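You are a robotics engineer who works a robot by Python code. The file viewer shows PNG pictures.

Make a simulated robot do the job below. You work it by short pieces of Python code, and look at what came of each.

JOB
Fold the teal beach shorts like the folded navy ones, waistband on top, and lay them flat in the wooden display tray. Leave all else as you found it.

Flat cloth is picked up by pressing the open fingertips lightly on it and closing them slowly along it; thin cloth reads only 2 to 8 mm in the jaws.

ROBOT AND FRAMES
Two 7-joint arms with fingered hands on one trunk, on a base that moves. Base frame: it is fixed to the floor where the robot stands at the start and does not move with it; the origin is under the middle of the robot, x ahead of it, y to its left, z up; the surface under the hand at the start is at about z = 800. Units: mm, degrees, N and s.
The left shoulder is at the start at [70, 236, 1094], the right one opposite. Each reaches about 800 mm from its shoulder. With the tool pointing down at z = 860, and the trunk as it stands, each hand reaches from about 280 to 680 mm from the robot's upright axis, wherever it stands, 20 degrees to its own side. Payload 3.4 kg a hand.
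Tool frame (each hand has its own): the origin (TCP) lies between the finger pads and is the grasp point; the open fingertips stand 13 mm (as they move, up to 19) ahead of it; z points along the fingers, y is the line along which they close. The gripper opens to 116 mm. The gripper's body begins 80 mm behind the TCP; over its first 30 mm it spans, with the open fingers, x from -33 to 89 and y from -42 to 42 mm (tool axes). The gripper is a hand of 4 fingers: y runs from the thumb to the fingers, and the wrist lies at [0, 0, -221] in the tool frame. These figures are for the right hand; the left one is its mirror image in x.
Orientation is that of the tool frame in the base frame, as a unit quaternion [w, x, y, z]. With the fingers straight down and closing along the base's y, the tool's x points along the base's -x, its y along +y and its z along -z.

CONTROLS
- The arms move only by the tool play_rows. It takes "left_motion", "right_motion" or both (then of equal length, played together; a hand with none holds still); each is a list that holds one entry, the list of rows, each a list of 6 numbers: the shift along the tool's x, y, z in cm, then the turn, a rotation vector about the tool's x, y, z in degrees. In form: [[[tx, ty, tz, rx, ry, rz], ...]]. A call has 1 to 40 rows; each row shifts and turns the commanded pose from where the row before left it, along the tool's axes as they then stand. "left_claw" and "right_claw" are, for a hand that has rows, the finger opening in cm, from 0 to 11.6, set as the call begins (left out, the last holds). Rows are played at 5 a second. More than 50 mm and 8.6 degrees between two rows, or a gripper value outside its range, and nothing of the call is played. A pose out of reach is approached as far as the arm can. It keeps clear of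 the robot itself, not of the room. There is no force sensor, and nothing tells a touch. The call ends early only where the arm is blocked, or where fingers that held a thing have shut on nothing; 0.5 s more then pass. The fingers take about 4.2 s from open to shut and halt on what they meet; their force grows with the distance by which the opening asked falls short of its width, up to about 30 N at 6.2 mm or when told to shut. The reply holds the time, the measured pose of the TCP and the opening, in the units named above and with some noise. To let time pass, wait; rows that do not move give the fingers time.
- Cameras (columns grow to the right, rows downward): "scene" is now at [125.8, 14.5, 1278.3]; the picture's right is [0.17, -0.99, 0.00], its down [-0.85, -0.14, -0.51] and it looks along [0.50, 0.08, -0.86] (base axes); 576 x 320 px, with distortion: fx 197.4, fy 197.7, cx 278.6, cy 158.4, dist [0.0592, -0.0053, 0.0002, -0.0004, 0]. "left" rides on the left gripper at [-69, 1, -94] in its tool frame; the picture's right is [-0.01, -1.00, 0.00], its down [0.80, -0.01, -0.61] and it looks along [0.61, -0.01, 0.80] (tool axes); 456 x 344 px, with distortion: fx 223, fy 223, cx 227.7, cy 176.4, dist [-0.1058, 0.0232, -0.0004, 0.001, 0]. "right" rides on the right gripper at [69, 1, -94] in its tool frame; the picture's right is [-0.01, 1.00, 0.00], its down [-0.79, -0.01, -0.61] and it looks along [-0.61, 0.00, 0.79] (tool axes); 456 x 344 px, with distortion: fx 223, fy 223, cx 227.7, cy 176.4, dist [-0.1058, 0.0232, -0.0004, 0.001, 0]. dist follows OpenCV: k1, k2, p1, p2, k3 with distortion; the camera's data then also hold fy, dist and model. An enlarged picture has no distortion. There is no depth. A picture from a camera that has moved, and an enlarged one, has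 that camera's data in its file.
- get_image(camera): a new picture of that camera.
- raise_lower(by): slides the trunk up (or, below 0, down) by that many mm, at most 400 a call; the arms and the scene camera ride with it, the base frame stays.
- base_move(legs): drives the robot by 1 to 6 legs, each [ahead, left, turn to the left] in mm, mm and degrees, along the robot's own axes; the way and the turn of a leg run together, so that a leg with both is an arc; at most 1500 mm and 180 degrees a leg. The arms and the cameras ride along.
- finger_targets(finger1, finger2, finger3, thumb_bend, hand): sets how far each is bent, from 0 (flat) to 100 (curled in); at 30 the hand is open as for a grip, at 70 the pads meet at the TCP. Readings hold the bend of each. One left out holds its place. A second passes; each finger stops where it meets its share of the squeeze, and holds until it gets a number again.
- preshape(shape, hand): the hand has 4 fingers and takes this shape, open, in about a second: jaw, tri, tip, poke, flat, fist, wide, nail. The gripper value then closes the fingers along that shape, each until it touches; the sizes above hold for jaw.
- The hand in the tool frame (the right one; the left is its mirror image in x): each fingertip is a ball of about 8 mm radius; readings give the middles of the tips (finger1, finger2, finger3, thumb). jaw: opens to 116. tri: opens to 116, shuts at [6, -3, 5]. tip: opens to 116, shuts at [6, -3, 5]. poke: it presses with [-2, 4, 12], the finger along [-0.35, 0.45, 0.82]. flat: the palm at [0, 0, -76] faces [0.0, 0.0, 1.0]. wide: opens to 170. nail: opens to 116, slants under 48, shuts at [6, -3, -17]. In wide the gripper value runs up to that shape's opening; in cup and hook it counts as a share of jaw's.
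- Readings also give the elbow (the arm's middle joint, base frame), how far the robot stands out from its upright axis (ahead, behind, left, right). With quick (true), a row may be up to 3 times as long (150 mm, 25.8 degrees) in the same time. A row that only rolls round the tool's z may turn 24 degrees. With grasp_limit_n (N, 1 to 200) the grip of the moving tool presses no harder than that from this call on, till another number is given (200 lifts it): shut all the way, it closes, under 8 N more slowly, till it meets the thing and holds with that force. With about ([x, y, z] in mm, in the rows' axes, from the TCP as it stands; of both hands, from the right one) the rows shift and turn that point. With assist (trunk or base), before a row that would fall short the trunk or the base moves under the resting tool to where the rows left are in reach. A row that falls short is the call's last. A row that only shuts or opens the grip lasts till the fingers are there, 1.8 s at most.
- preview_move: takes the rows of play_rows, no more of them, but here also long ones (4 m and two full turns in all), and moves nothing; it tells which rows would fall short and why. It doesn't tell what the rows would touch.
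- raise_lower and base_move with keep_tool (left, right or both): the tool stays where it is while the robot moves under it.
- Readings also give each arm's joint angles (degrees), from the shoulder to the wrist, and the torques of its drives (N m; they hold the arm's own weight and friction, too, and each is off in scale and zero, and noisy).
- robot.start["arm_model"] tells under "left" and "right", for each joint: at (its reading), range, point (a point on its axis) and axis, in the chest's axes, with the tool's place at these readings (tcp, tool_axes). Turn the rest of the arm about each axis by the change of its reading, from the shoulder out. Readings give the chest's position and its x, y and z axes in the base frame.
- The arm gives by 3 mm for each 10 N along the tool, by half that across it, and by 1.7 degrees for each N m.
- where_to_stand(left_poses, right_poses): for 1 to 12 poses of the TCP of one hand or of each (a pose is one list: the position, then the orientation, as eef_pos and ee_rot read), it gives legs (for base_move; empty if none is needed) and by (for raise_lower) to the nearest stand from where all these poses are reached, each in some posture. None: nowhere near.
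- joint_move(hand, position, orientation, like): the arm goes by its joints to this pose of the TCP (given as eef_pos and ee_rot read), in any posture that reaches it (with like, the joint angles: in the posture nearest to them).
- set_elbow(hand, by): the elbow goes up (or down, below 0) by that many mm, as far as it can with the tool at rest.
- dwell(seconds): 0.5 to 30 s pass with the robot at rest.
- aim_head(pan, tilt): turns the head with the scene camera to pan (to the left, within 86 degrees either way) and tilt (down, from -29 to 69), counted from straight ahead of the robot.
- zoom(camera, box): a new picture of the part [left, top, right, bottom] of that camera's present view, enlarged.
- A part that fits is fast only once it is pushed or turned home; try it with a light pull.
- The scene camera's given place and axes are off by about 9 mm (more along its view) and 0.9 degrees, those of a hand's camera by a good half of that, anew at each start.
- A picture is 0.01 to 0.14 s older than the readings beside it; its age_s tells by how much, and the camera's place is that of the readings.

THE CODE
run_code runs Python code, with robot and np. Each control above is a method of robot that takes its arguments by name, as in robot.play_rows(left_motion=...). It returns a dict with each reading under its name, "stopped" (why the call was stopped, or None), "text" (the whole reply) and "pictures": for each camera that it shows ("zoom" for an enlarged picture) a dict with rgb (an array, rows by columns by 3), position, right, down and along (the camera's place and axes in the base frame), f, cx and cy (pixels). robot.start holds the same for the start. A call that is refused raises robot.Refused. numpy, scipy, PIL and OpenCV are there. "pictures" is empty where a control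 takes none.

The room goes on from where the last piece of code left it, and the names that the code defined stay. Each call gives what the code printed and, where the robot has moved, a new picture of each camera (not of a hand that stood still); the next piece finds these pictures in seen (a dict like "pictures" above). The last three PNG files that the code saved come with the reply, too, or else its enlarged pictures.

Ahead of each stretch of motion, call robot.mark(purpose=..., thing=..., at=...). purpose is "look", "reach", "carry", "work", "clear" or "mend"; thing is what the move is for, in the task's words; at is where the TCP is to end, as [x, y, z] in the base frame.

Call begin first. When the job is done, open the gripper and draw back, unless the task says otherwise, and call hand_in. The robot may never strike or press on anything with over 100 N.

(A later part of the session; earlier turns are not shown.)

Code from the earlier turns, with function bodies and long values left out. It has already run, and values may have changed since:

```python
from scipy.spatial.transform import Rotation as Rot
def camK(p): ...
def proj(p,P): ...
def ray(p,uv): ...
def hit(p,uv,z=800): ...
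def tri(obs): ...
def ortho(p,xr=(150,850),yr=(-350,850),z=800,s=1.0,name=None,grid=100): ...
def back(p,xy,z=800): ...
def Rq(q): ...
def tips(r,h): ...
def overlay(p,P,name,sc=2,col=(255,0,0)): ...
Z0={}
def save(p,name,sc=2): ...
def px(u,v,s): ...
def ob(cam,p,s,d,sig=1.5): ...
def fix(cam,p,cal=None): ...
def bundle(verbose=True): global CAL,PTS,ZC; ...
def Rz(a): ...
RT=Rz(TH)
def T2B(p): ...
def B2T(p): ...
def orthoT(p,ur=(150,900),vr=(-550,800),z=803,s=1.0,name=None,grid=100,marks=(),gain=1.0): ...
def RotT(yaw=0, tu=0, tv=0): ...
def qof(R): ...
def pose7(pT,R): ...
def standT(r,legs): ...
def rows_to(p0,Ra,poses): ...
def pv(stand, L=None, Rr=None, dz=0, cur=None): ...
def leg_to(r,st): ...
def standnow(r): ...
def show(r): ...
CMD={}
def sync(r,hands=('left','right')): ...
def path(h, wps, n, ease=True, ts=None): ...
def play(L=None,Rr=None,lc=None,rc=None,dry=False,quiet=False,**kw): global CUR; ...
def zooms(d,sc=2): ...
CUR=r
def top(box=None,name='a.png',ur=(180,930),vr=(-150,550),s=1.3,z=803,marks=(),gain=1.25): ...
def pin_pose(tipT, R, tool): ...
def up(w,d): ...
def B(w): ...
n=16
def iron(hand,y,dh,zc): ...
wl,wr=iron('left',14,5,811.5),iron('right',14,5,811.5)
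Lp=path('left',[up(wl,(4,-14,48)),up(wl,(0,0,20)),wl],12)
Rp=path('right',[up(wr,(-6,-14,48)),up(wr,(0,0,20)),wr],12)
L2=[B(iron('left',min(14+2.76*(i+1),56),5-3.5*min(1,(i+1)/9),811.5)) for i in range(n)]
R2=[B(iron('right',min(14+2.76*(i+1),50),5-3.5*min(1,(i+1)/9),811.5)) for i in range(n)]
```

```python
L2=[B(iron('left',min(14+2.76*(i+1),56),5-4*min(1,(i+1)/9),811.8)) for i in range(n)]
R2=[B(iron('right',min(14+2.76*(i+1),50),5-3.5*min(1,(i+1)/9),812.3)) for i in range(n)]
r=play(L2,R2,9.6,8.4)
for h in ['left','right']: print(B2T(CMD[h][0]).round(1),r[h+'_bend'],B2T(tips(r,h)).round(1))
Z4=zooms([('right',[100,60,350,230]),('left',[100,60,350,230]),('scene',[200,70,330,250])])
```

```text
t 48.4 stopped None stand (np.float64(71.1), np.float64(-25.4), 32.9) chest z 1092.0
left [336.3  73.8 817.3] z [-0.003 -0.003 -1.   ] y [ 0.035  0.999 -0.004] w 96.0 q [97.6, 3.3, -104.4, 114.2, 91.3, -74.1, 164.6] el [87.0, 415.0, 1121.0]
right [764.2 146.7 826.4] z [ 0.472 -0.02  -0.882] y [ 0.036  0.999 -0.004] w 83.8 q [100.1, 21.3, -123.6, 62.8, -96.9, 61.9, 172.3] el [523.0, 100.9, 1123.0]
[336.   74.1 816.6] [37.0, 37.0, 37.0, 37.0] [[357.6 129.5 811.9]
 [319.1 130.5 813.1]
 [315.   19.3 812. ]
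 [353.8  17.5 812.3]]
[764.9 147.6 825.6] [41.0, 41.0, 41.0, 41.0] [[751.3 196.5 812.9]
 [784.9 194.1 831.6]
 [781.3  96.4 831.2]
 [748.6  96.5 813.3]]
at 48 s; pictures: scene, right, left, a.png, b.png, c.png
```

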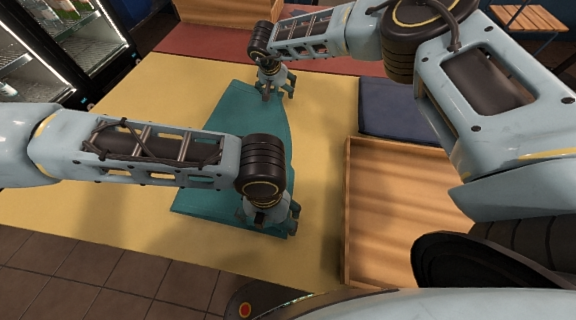

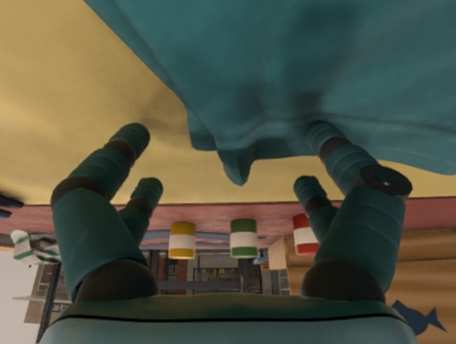

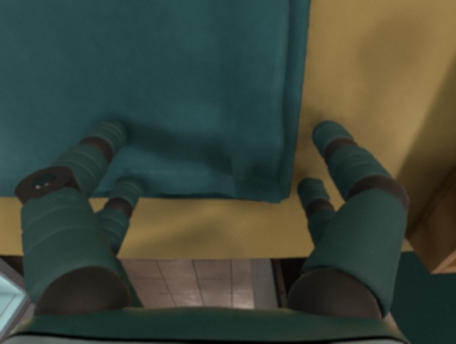

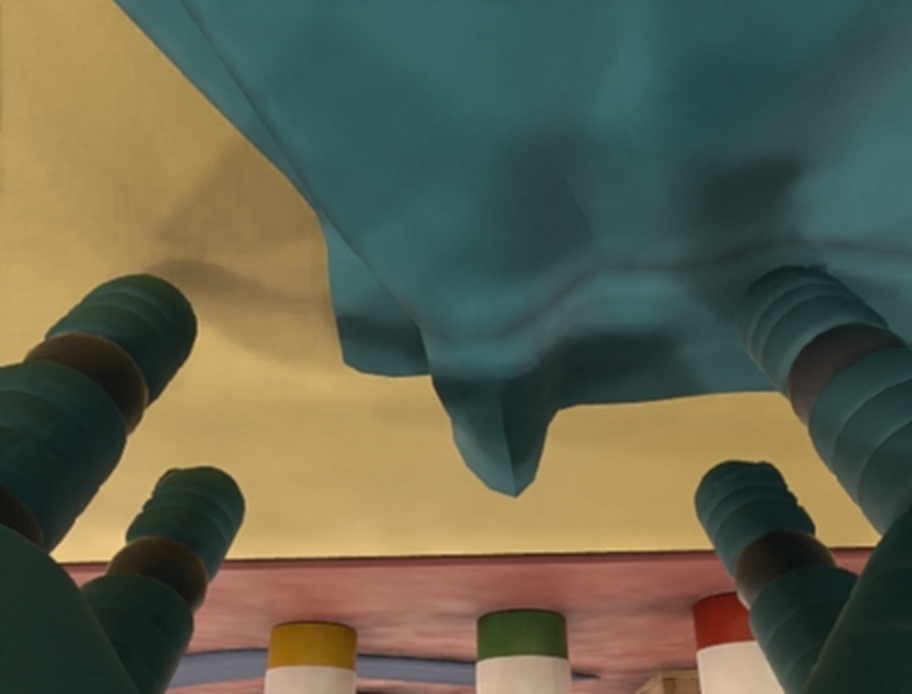

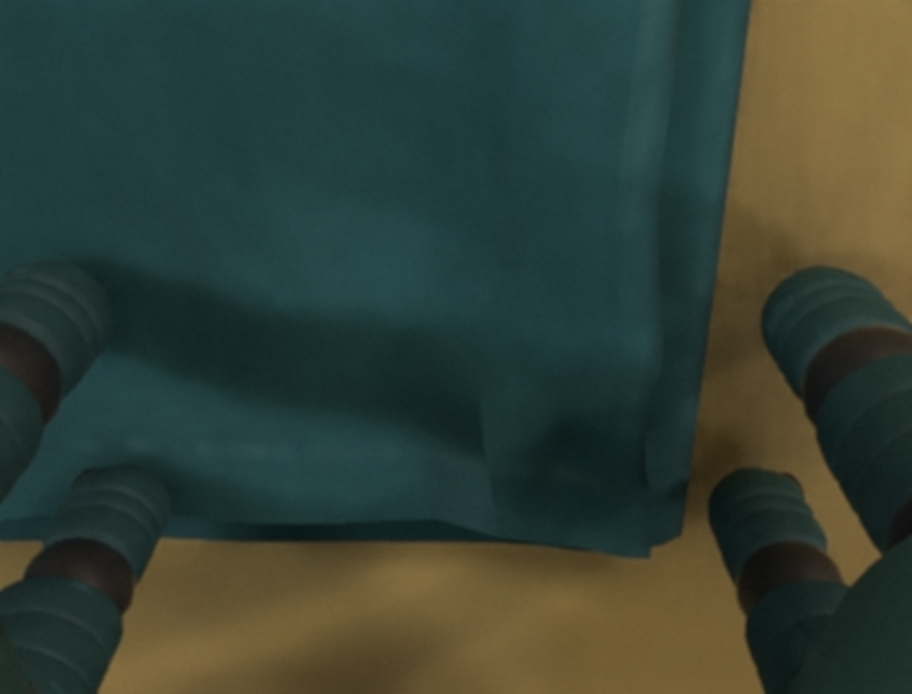

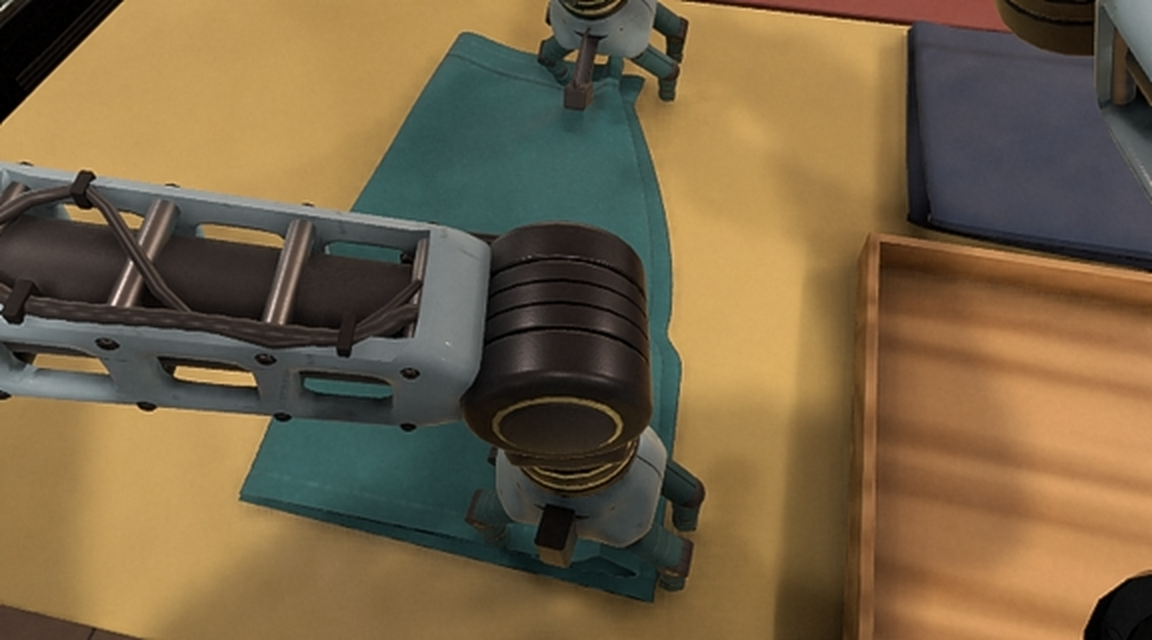

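```python
rz=fix('right',Z4[0]);sz=fix('scene',Z4[2])
for z_ in [810,815,820,825,830]: print(z_,B2T(hit(rz,px(517,495,2),z_)).round(1),B2T(hit(rz,px(432,376,2),z_)).round(1),B2T(hit(rz,px(344,362,2),z_)).round(1))
a=fix('scene',Z0['navy']);b=fix('right',Z0['rn'])
for nm,ua,ub in [('waist fold corner',(66,104),(779,553)),('waist outer corner',(535,42),(470,633)),('top fold left',(221,553),(652,196)),('top fold right',(1024,440),(95,382)),('low fold left',(181,585),(677,187)),('low fold right',(978,470),(122,355))]:
    P,e=tri([(a,px(*ua,2)),(b,px(*ub,2))]);print(nm,B2T(P).round(0),np.round(e[0],1))
for z_ in [805,815,825]: print(z_,B2T(hit(b,[px(275,604,2),px(240,596,2),px(385,578,2)],z_)).round(0).tolist())
p=robot.zoom(camera='scene',box=[345,60,480,160])['pictures']['zoom'];save(p,'a.png')
p=robot.zoom(camera='scene',box=[245,70,315,110])['pictures']['zoom'];save(p,'b.png');Z4[3]=p
```

```text
810 [[830.2 155.7 810. ]] [[770.4 139.5 810. ]] [[764.7 124.7 810. ]]
815 [[817.4 155.4 815. ]] [[761.8 140.3 815. ]] [[756.5 126.6 815. ]]
820 [[804.5 155.  820. ]] [[753.2 141.1 820. ]] [[748.4 128.4 820. ]]
825 [[791.7 154.6 825. ]] [[744.7 141.9 825. ]] [[740.3 130.3 825. ]]
830 [[778.8 154.2 830. ]] [[736.1 142.7 830. ]] [[732.1 132.1 830. ]]
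waist fold corner [ 875. -130.  831.] 1.1
waist outer corner [ 894. -323.  820.] 1.2
top fold left [ 621. -136.  832.] 0.4
top fold right [ 622. -409.  824.] 2.4
low fold left [ 635. -125.  809.] 0.1
low fold right [ 615. -390.  821.] 3.0
805 [[837.0, -435.0, 805.0], [820.0, -451.0, 805.0], [840.0, -359.0, 805.0]]
815 [[824.0, -426.0, 815.0], [808.0, -442.0, 815.0], [827.0, -352.0, 815.0]]
825 [[811.0, -417.0, 825.0], [796.0, -432.0, 825.0], [814.0, -345.0, 825.0]]
at 48 s; pictures: a.png, b.png
```

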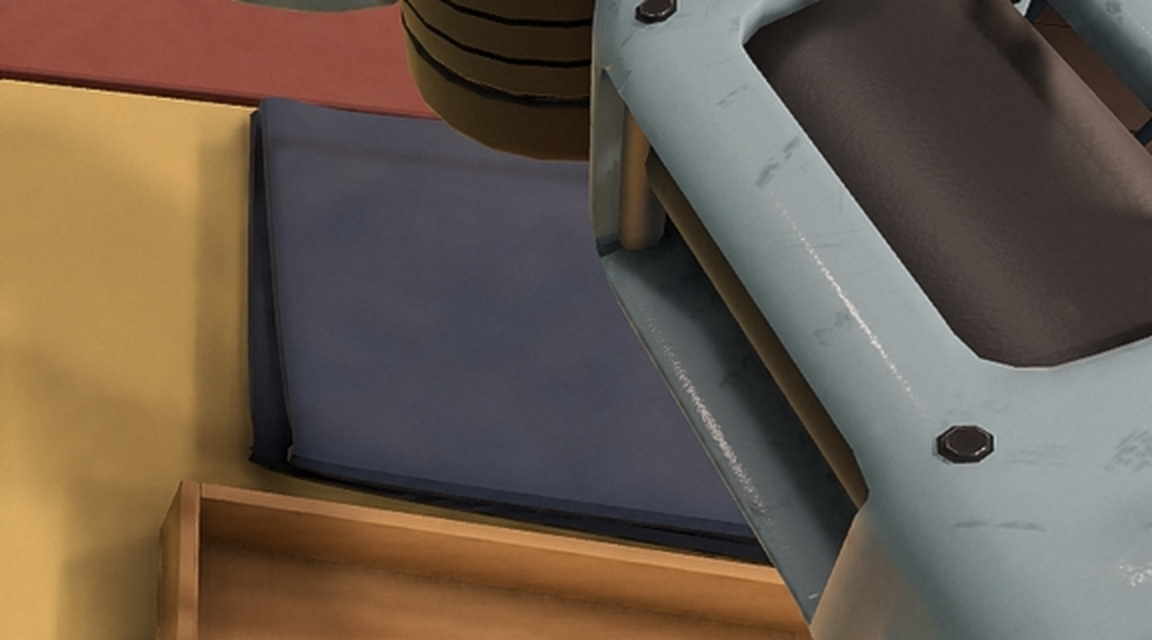

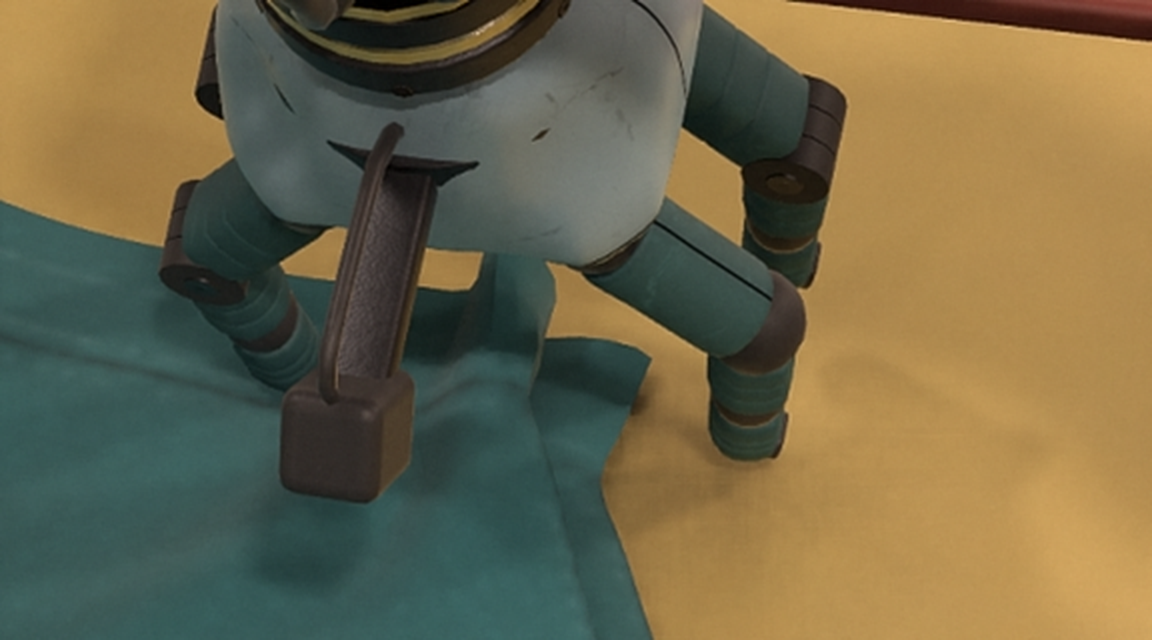

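```python
def iron2(y,dh,zc):
    lean=-np.degrees(np.arcsin(dh/(2*y)))
    R=RotT(3,0,lean*.6);R=R@Rot.from_euler('y',-31,degrees=True).as_matrix()
    return pin_pose((767,206,zc),R,(19,y,4.5)),R
wr=iron2(14,5,811.8)
cr=(B2T(CMD['right'][0]),CMD['right'][1]);cl=(B2T(CMD['left'][0]),CMD['left'][1])
Rp=path('right',[up(cr,(-2,3,24)),up(wr,(-4,-8,30)),up(wr,(0,0,14)),wr],17,ts=[.2,.65,.85,1])
Lp=path('left',[up(cl,(2,4,35)),((400,220,895),RotT(-35)),((490,335,905),RotT(-75))],17)
R2=[B(iron2(min(14+2.76*(i+1),48),5-4*min(1,(i+1)/8),812.0)) for i in range(14)]
if play(Lp+[Lp[-1]]*14,Rp+R2,dry=True):
    r=play(Lp,Rp,6.4,1.2)
    print(B2T(CMD['right'][0]).round(1),B2T(tips(r,'right')).round(1))
    if r['stopped'] is None:
        r=play(None,R2,None,8.0)
        Z4=zooms([('right',[100,60,350,230]),('scene',[160,70,330,250])])
```

```text
every row is in reach
t 53.0 stopped None stand (np.float64(71.1), np.float64(-25.4), 32.9) chest z 1093.2
left [491.  334.2 906. ] z [ 0.001 -0.001 -1.   ] y [0.964 0.265 0.001] w 64.3 q [98.1, 18.7, -95.8, 72.0, 98.3, -89.2, 35.0] el [23.0, 450.0, 1128.0]
right [781.5 194.2 828.1] z [ 0.513 -0.065 -0.856] y [-0.049  0.993 -0.105] w 11.8 q [92.3, 5.3, -121.3, 35.9, -94.5, 64.4, 156.3] el [468.0, 155.0, 1089.0]
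[781.7 194.3 826.8] [[766.3 206.3 813.9]
 [800.1 210.5 831.8]
 [800.9 182.3 835. ]
 [768.5 177.9 815.8]]
t 56.2 stopped None stand (np.float64(71.1), np.float64(-25.4), 32.9) chest z 1093.2
left [491.  334.  906.1] z [ 0.001 -0.001 -1.   ] y [0.964 0.265 0.001] w 64.3 q [98.1, 18.7, -95.8, 72.0, 98.3, -89.2, 35.0] el [23.0, 450.0, 1128.0]
right [782.4 157.6 826.6] z [ 0.51  0.02 -0.86] y [-0.048  0.999 -0.005] w 81.4 q [98.3, 20.0, -123.0, 58.7, -98.8, 58.4, 166.9] el [520.0, 107.0, 1116.0]
at 56 s; pictures: scene, right, left, a.png, b.png
```

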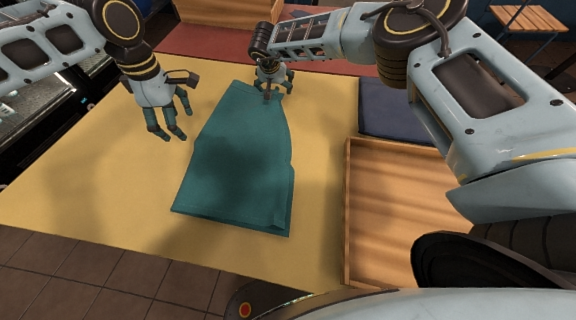

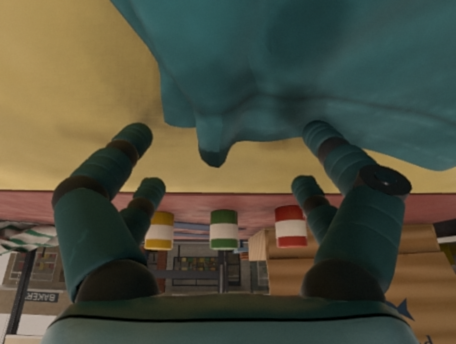

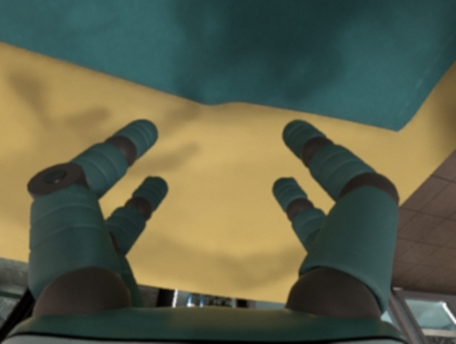

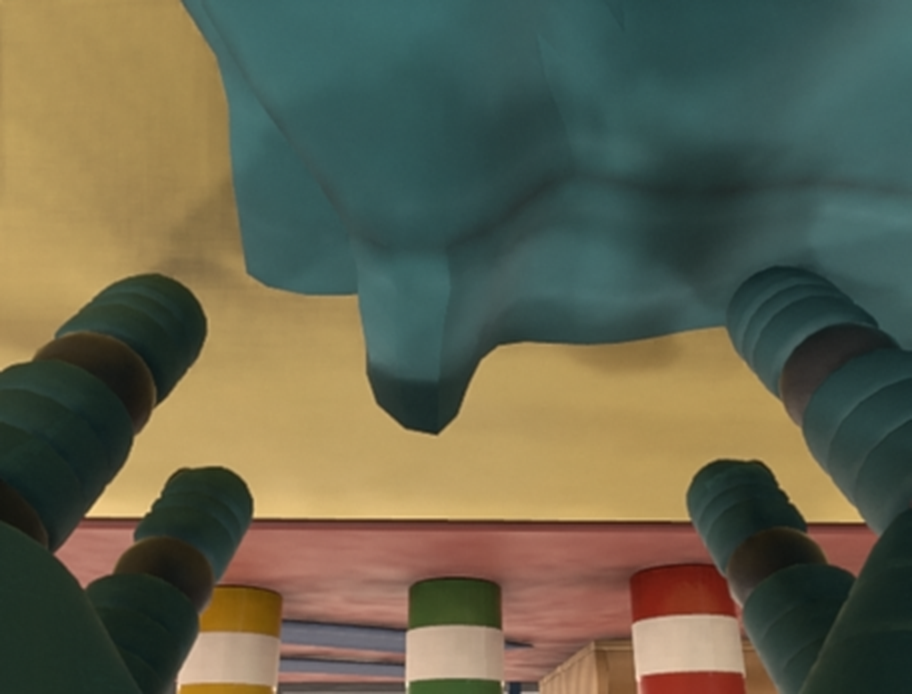

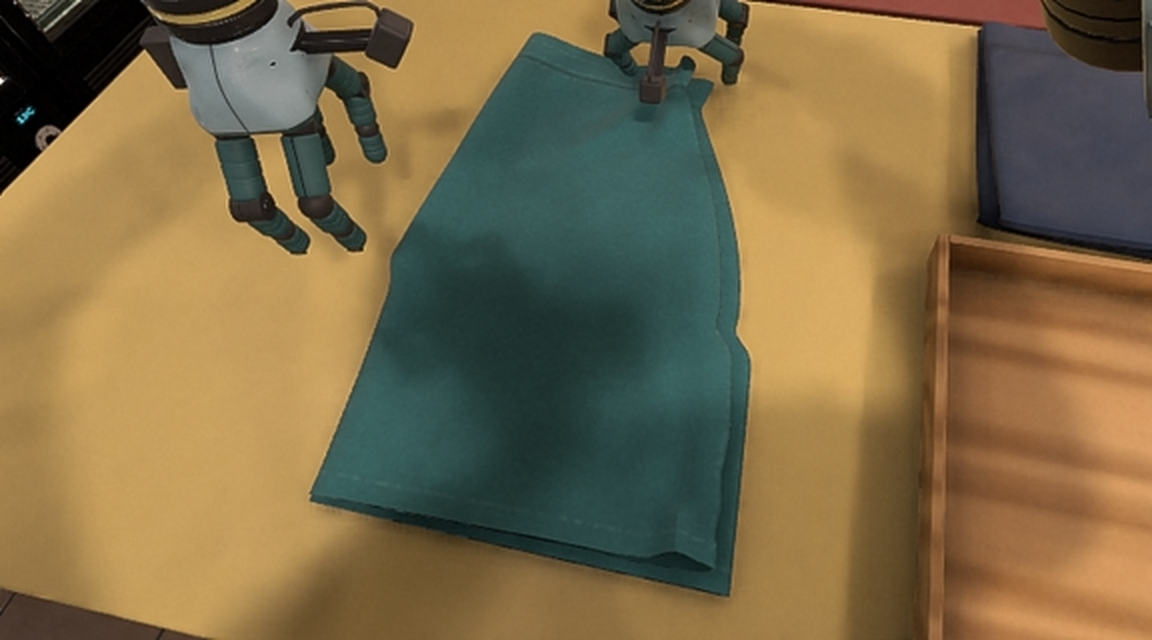

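```python
ps=top([[150,70,320,250]],ur=(250,850),vr=(-130,450),s=1.7,z=806)
```

```text
at 56 s; pictures: a.png
```

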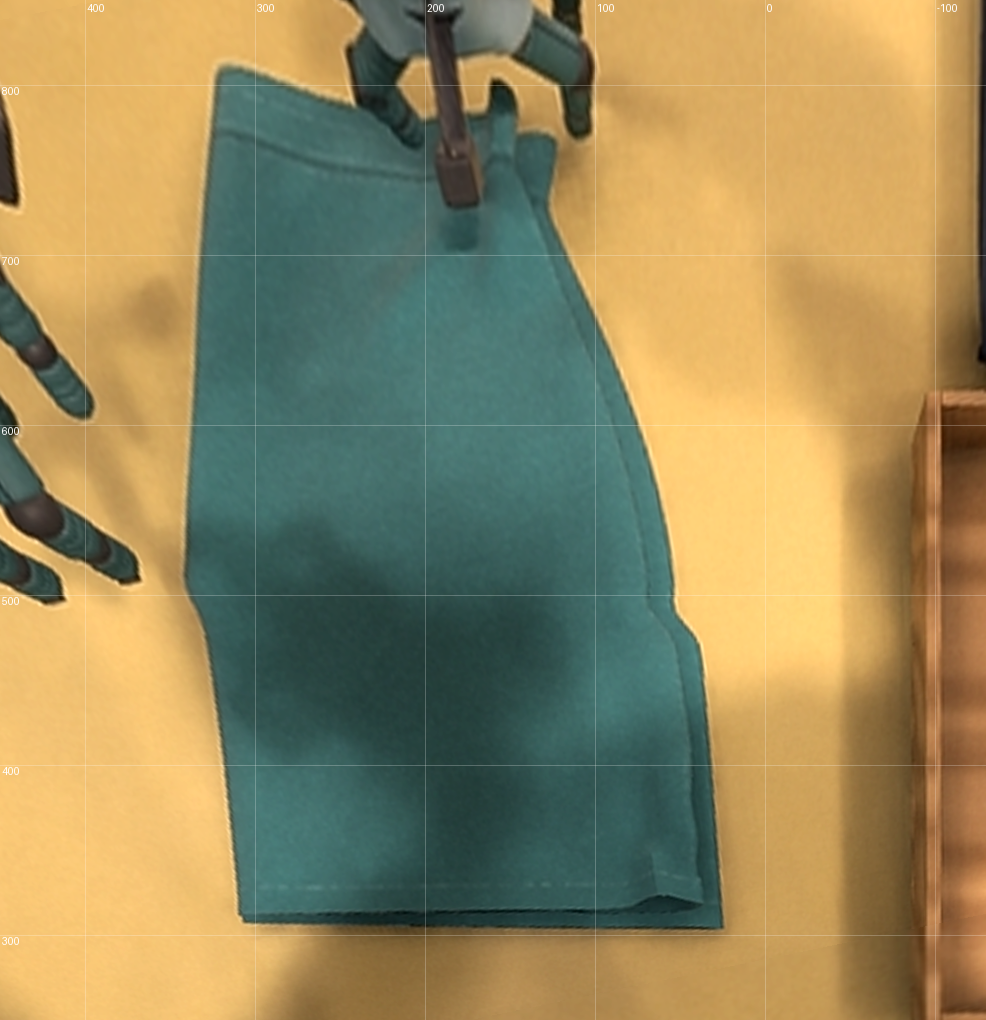

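```python
GL,GR=np.array([541,293,815.3]),np.array([532,112,815.3])
YL,YR=-92.5,87.5
cr=(B2T(CMD['right'][0]),CMD['right'][1])
Rp=path('right',[up(cr,(-10,-3,40)),((650,120,895),RotT(45,12,0)),((540,112,872),RotT(YR-3)),(GR+[0,0,25],RotT(YR)),(GR,RotT(YR))],24,ts=[.14,.45,.72,.87,1])
Lp=path('left',[((495,333,905),RotT(-76)),((520,318,895),RotT(-84)),((539,296,872),RotT(YL+1)),(GL+[0,0,25],RotT(YL)),(GL,RotT(YL))],24,ts=[.14,.45,.72,.87,1])
lift=lambda G,Y,d:(T2B(G+np.array(d)),RotT(Y))
ok=play(Lp+[lift(GL,YL,(0,0,70)),lift(GL,YL,(0,0,140))],Rp+[lift(GR,YR,(0,0,70)),lift(GR,YR,(0,0,140))],dry=True)
if ok:
    robot.mark(purpose='reach',thing='teal beach shorts',at=[float(a) for a in T2B(GR)])
    r=play(Lp,Rp,6.4,6.4)
    for h in ['left','right']: print(B2T(CMD[h][0]).round(1),r[h+'_bend'],B2T(tips(r,h)).round(1))
```

```text
every row is in reach
t 61.5 stopped None stand (np.float64(71.1), np.float64(-25.4), 32.9) chest z 1095.4
left [542.4 291.3 817.7] z [ 0.002  0.004 -1.   ] y [ 0.999 -0.044  0.002] w 64.3 q [87.8, 2.1, -98.3, 51.5, 93.1, -81.9, 13.7] el [93.0, 412.0, 1081.0]
right [531.  110.6 816.8] z [ 0.001  0.003 -1.   ] y [-0.999  0.045 -0.   ] w 63.6 q [103.7, 37.0, -116.2, 104.1, -83.4, 70.2, 99.2] el [560.0, 37.0, 1139.0]
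[541.  293.  815.3] [48.0, 48.0, 48.0, 48.0] [[580.9 269.9 812.7]
 [583.3 308.7 812.4]
 [503.  312.  813.2]
 [501.  273.5 812.1]]
[532.  112.  815.3] [48.0, 48.0, 48.0, 48.0] [[490.6  92.8 812. ]
 [491.7 131.4 813.2]
 [571.7 127.7 813. ]
 [570.4  89.4 811.9]]
at 62 s; pictures: scene, right, left
```

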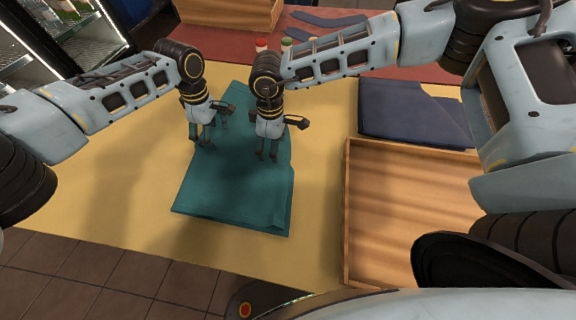

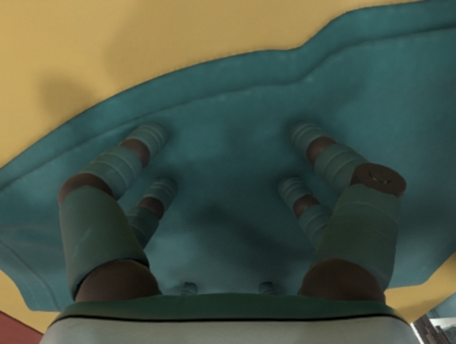

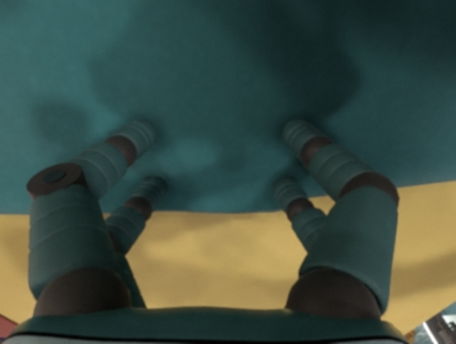

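```python
Lp=path('left',[(GL+[0,0,-0.8],RotT(YL))],13,ease=False);Rp=path('right',[(GR+[0,0,-1.0],RotT(YR))],13,ease=False)
r=play(Lp,Rp,0,0)
for h in ['left','right']: print(B2T(CMD[h][0]).round(1),r[h+'_bend'],B2T(tips(r,h)).round(1))
Z4=zooms([('right',[100,0,350,230]),('left',[100,40,350,260]),('scene',[160,70,330,250])])
```

```text
t 67.3 stopped None stand (np.float64(71.1), np.float64(-25.4), 32.9) chest z 1095.3
left [542.5 291.  818.8] z [ 0.003  0.002 -1.   ] y [ 0.999 -0.045  0.003] w 0.7 q [87.8, 1.9, -98.2, 51.1, 93.2, -82.0, 13.5] el [94.0, 412.0, 1081.0]
right [531.1 110.3 817. ] z [ 0.  0. -1.] y [-0.999  0.045  0.   ] w 10.1 q [103.7, 37.0, -116.2, 103.8, -83.3, 70.3, 98.9] el [560.0, 37.0, 1138.0]
[541.  293.  814.5] [66.0, 67.0, 71.0, 70.0] [[555.9 271.2 813.9]
 [556.7 309.1 814.1]
 [536.2 311.  813.2]
 [536.  272.5 814.1]]
[532.  112.  814.3] [63.0, 69.0, 71.0, 73.0] [[511.3  92.6 814.6]
 [519.6 130.1 815.9]
 [540.2 129.4 816.4]
 [531.   92.7 814.8]]
at 69 s; pictures: scene, right, left, a.png, b.png, c.png
```

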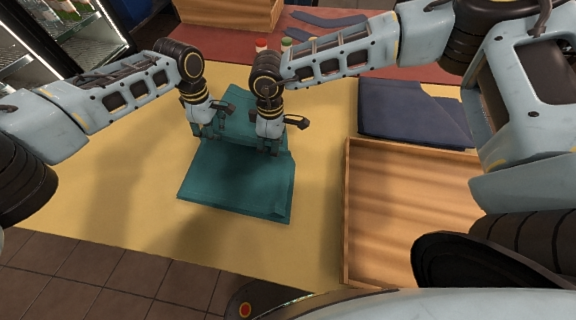

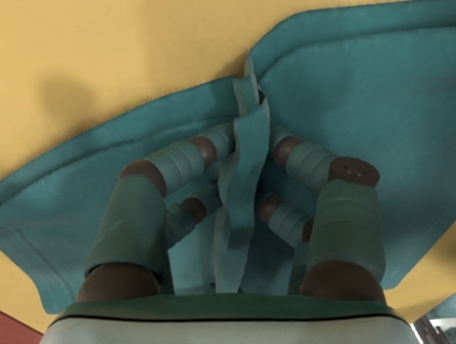

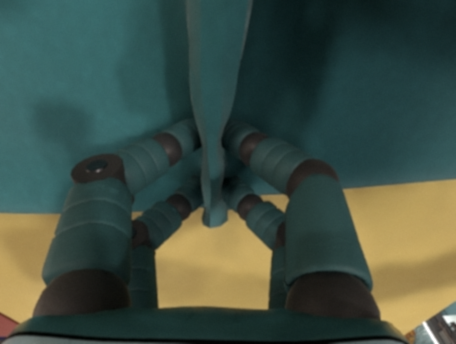

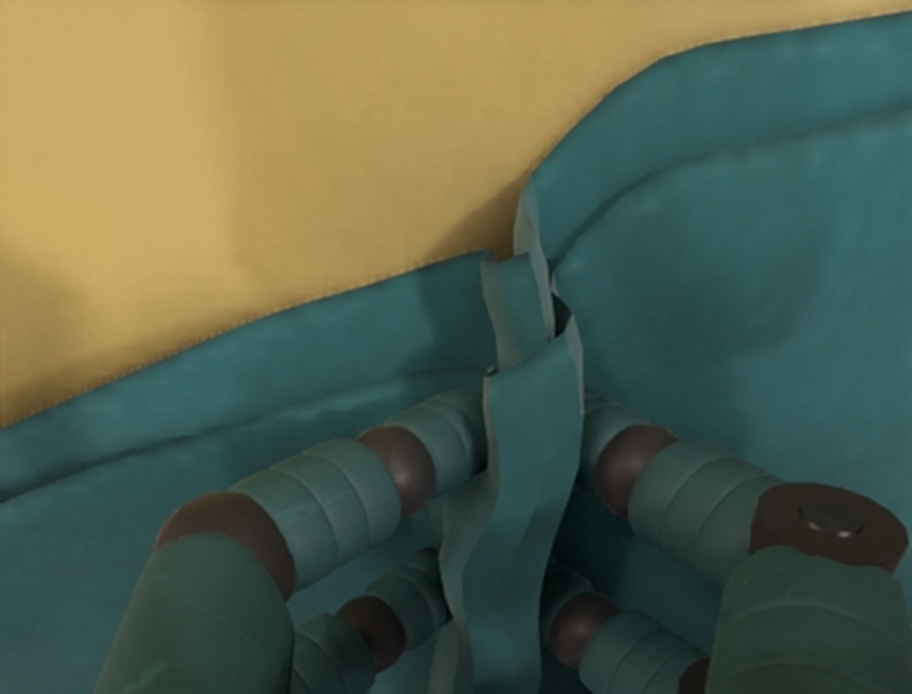

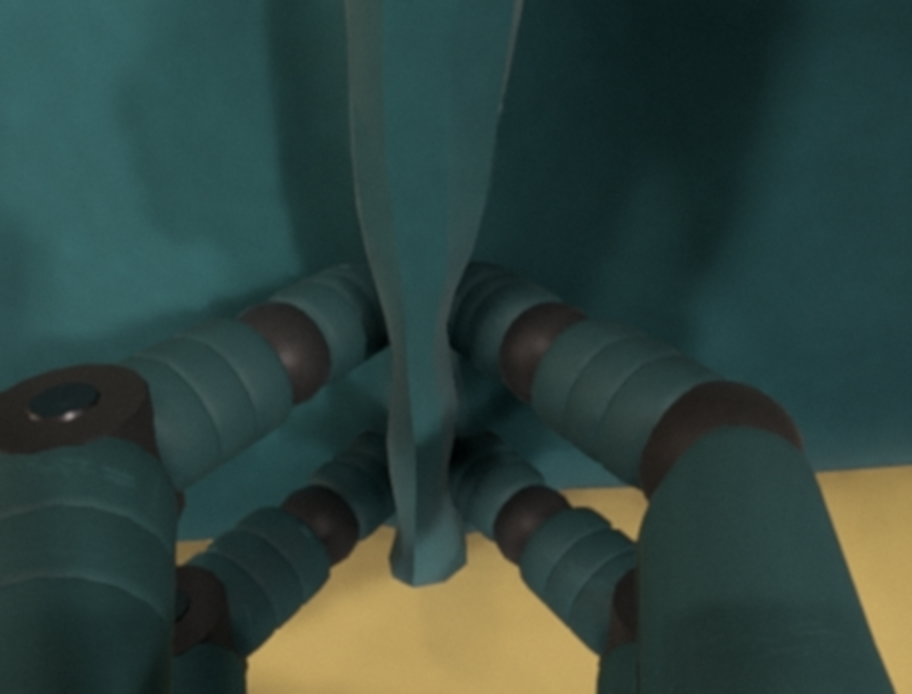

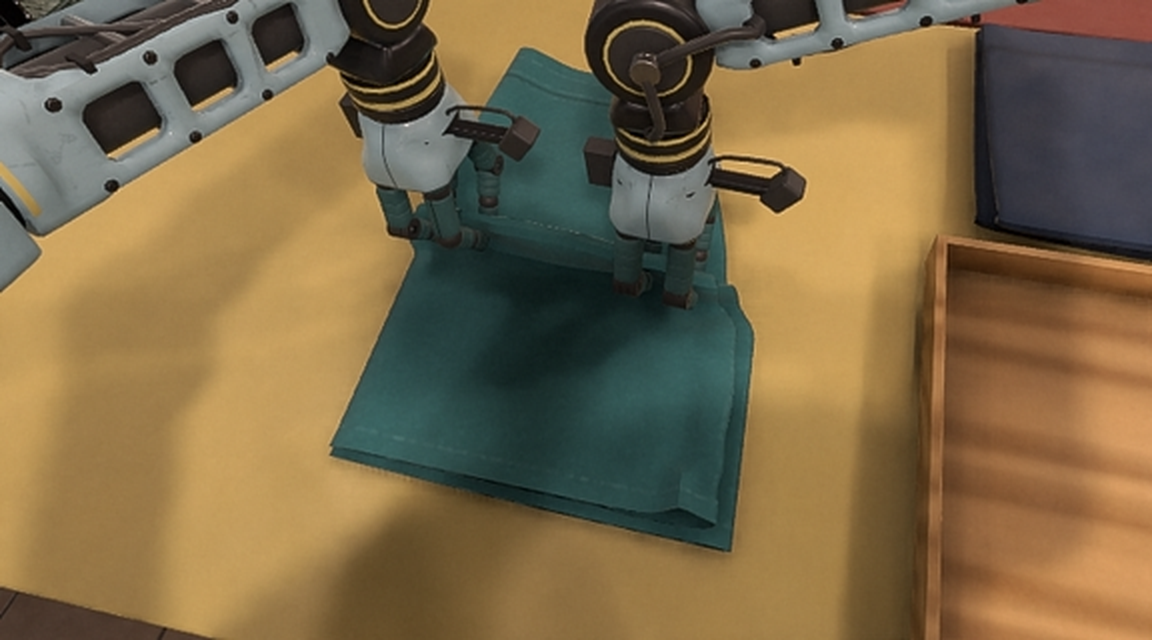

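```python
robot.mark(purpose='carry',thing='teal beach shorts',at=[float(a) for a in T2B((338,-352,838))])
Lp=path('left',[((538,291,880),RotT(YL)),((533,285,950),RotT(-91,8,0))],11)
Rp=path('right',[((536,110,880),RotT(YR)),((540,104,950),RotT(89,8,0))],11)
if play(Lp,Rp,dry=True):
    r=play(Lp,Rp)
    for h in ['left','right']: print(r[h+'_bend'],B2T(tips(r,h)).round(1))
    Z4=zooms([('right',[60,0,400,280]),('scene',[130,50,330,230])])
```

```text
every row is in reach
t 72.7 stopped None stand (np.float64(71.1), np.float64(-25.4), 32.9) chest z 1093.0
left [534.3 283.4 950.3] z [ 0.137 -0.001 -0.991] y [ 0.99  -0.02   0.137] w 1.0 q [100.7, 11.6, -91.4, 69.0, 96.1, -87.1, 23.3] el [53.0, 434.0, 1143.0]
right [540.  101.9 949.8] z [ 0.138 -0.    -0.99 ] y [-0.99   0.023 -0.138] w 9.8 q [120.0, 40.0, -110.3, 108.9, -76.6, 83.8, 98.9] el [553.0, 7.0, 1198.0]
[66.0, 67.0, 71.0, 70.0] [[548.7 263.9 947.4]
 [548.5 301.8 947.4]
 [529.4 303.1 944.4]
 [528.  263.9 945.1]]
[63.0, 69.0, 71.0, 72.0] [[521.1  83.8 944.7]
 [528.3 121.4 947.1]
 [548.6 121.2 950.4]
 [540.6  83.7 948. ]]
at 73 s; pictures: scene, right, left, a.png, b.png
```

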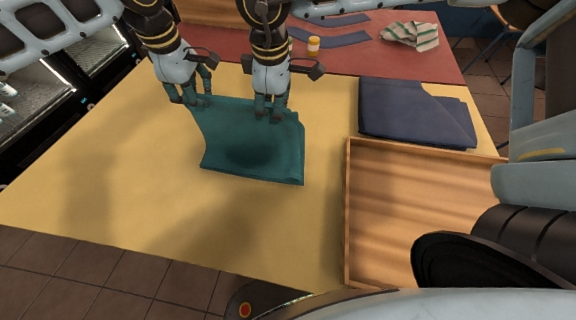

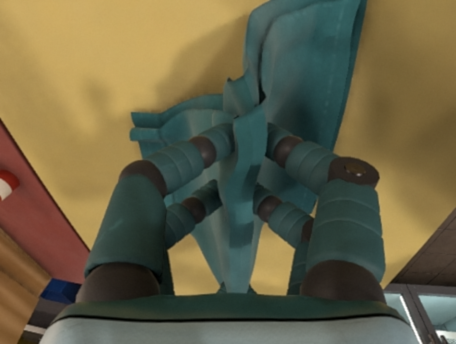

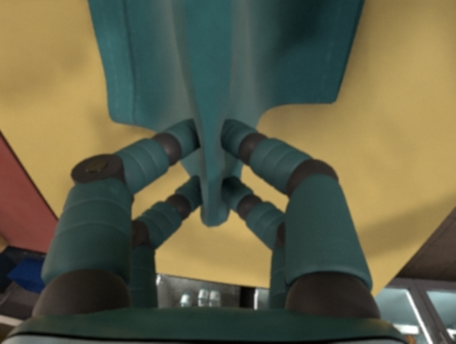

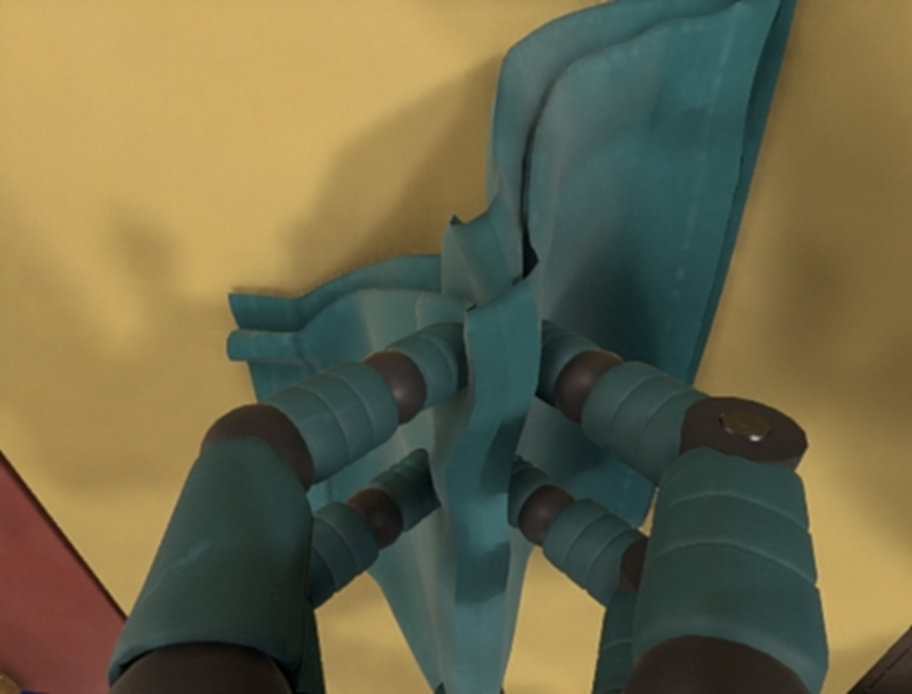

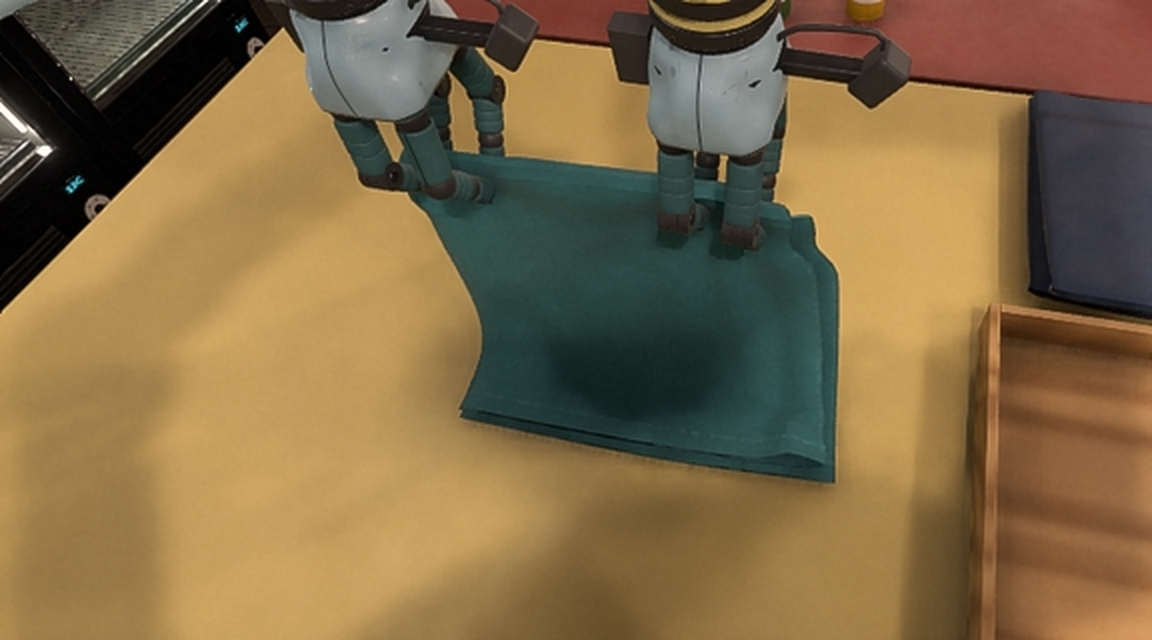

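```python
vL,vR=-164,-345
def lay(u,z,t): return ((u-4,vL,z),RotT(-90,t,0)),((u+5,vR,z),RotT(90,t,0))
W=[lay(550,1085,15),lay(550,1020,18),lay(510,995,24),lay(460,960,30),lay(410,912,34),lay(365,865,37),lay(338,838,38),lay(300,900,38)]
cl=(B2T(CMD['left'][0])+[0,0,140],CMD['left'][1]);cr=(B2T(CMD['right'][0])+[0,0,140],CMD['right'][1])
for sB in [(-40,-95,-10),(-20,-95,-5),(-40,-80,-15),(-20,-80,-10),(-10,-95,0),(-60,-90,-15)]:
    print(sB,pv([standnow(CUR)]+[sB]*8,[cl]+[w[0] for w in W],[cr]+[w[1] for w in W],dz=140))
```

```text
(-40, -95, -10) right hand would fall short: row 8, 9 (row 8: joint 5 at its end (1 is at the shoulder); short by 30.0 mm and 1.0 degrees; another posture of the arm reaches the last pose; with assist the robot looks for a place from which the ro
(-20, -95, -5) right hand would fall short: row 7, 8, 9 (row 7: joint 5 at its end (1 is at the shoulder); short by 12.0 mm and 1.0 degrees; the last pose is in reach with the trunk moved by 50.0 mm; with assist the robot looks for a place from 
(-40, -80, -15) right hand would fall short: row 8, 9 (row 8: joint 5 at its end (1 is at the shoulder); short by 16.0 mm and 1.0 degrees; another posture of the arm reaches the last pose; with assist the robot looks for a place from which the ro
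(-20, -80, -10) right hand would fall short: row 7, 8, 9 (row 7: joint 5 at its end (1 is at the shoulder); short by 4.0 mm and 0.0 degrees; the last pose is in reach with the trunk moved by 50.0 mm; with assist the robot looks for a place from w
(-10, -95, 0) left hand would fall short: row 9 (row 9: the arm would meet the robot's body; short by 3.0 mm and 0.0 degrees; the last pose is in reach with the trunk moved by 50.0 mm; with assist the robot looks for a place from which the rows | right hand would fall short: row 7, 8, 9 (row 7: joint 5 at its end (1 is at the shoulder); short by 30.0 mm and 1.0 degrees; the last pose is in reach with the trunk moved by 100.0 mm; with assist the robot looks for a place from
(-60, -90, -15) right hand would fall short: row 8 (row 8: joint 5 at its end (1 is at the shoulder); short by 6.0 mm and 1.0 degrees; another posture of the arm reaches the last pose; with assist the robot looks for a place from which the rows a
at 73 s; pictures: scene
```

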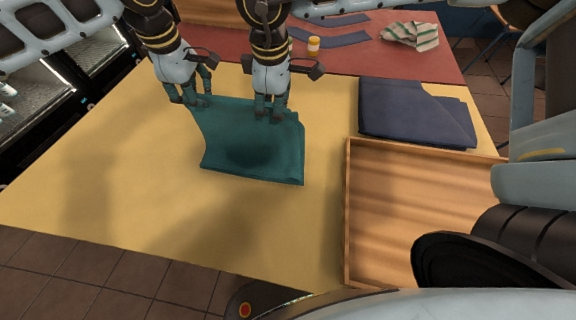

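```python
for dz in [140,200]:
  cl=(B2T(CMD['left'][0])+[0,0,dz],CMD['left'][1]);cr=(B2T(CMD['right'][0])+[0,0,dz],CMD['right'][1])
  for sB in [(-90,-90,-15),(-80,-70,-20),(-110,-80,-20),(-60,-60,-20),(-100,-70,-25),(-60,-90,-10),(-80,-90,-10)]:
    print(dz,sB,[a[:130] for a in pv([standnow(CUR)]+[sB]*8,[cl]+[w[0] for w in W],[cr]+[w[1] for w in W],dz=dz).split('|')])
```

```text
140 (-90, -90, -15) ['every row is in reach']
140 (-80, -70, -20) ['right hand would fall short: row 2, 3 (row 2: the arm is stretched; short by 14.0 mm and 3.0 degrees; another posture of the arm r']
140 (-110, -80, -20) ['right hand would fall short: row 2, 3 (row 2: the arm is stretched; short by 47.0 mm and 9.0 degrees; another posture of the arm r']
140 (-60, -60, -20) ['every row is in reach']
140 (-100, -70, -25) ['right hand would fall short: row 2, 3 (row 2: the arm is stretched; short by 61.0 mm and 11.0 degrees; another posture of the arm ']
140 (-60, -90, -10) ['right hand would fall short: row 8, 9 (row 8: joint 5 at its end (1 is at the shoulder); short by 18.0 mm and 1.0 degrees; another']
140 (-80, -90, -10) ['right hand would fall short: row 8 (row 8: joint 5 at its end (1 is at the shoulder); short by 7.0 mm and 1.0 degrees; another pos']
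200 (-90, -90, -15) ['right hand would fall short: row 8, 9 (row 8: joint 5 at its end (1 is at the shoulder); short by 22.0 mm and 1.0 degrees; another']
200 (-80, -70, -20) ['right hand would fall short: row 2, 3, 8, 9 (row 2: the arm is stretched; short by 11.0 mm and 2.0 degrees; another posture of the']
200 (-110, -80, -20) ['right hand would fall short: row 2, 3 (row 2: the arm is stretched; short by 44.0 mm and 8.0 degrees; another posture of the arm r']
200 (-60, -60, -20) ['right hand would fall short: row 8, 9 (row 8: joint 5 at its end (1 is at the shoulder); short by 24.0 mm and 1.0 degrees; another']
200 (-100, -70, -25) ['right hand would fall short: row 2, 3 (row 2: the arm is stretched; short by 58.0 mm and 10.0 degrees; another posture of the arm ']
200 (-60, -90, -10) ['right hand would fall short: row 7, 8, 9 (row 7: joint 5 at its end (1 is at the shoulder); short by 11.0 mm and 1.0 degrees; anot']
200 (-80, -90, -10) ['right hand would fall short: row 8, 9 (row 8: joint 5 at its end (1 is at the shoulder); short by 39.0 mm and 1.0 degrees; another']
at 73 s; pictures: scene
```

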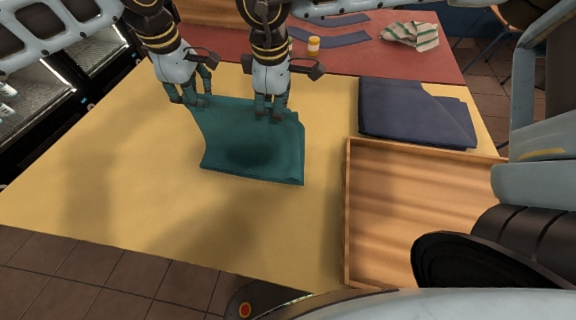

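```python
sB=(-76,-74,-16.5);dz=130
cl=(B2T(CMD['left'][0])+[0,0,dz],CMD['left'][1]);cr=(B2T(CMD['right'][0])+[0,0,dz],CMD['right'][1])
t=pv([standnow(CUR)]+[sB]*8,[cl]+[w[0] for w in W],[cr]+[w[1] for w in W],dz=dz);print(t)
r=robot.raise_lower(by=dz);CUR=r;show(r);sync(r)
Z4=zooms([('right',[60,0,400,280]),('left',[60,0,400,280]),('scene',[130,50,330,230])])
```

```text
every row is in reach
t 74.9 stopped None stand (np.float64(71.1), np.float64(-25.4), 32.9) chest z 1223.0
left [ 534.4  284.2 1079. ] z [ 0.137 -0.001 -0.991] y [ 0.99  -0.02   0.137] w 1.0 q [101.4, 11.8, -92.7, 69.2, 97.2, -86.4, 23.3] el [52.0, 433.9, 1276.0]
right [ 540.4  102.7 1078.5] z [ 0.136  0.    -0.991] y [-0.991  0.023 -0.136] w 9.8 q [120.2, 39.7, -110.7, 108.9, -76.5, 83.4, 99.0] el [553.0, 8.0, 1329.0]
at 77 s; pictures: scene, right, left, a.png, b.png, c.png
```

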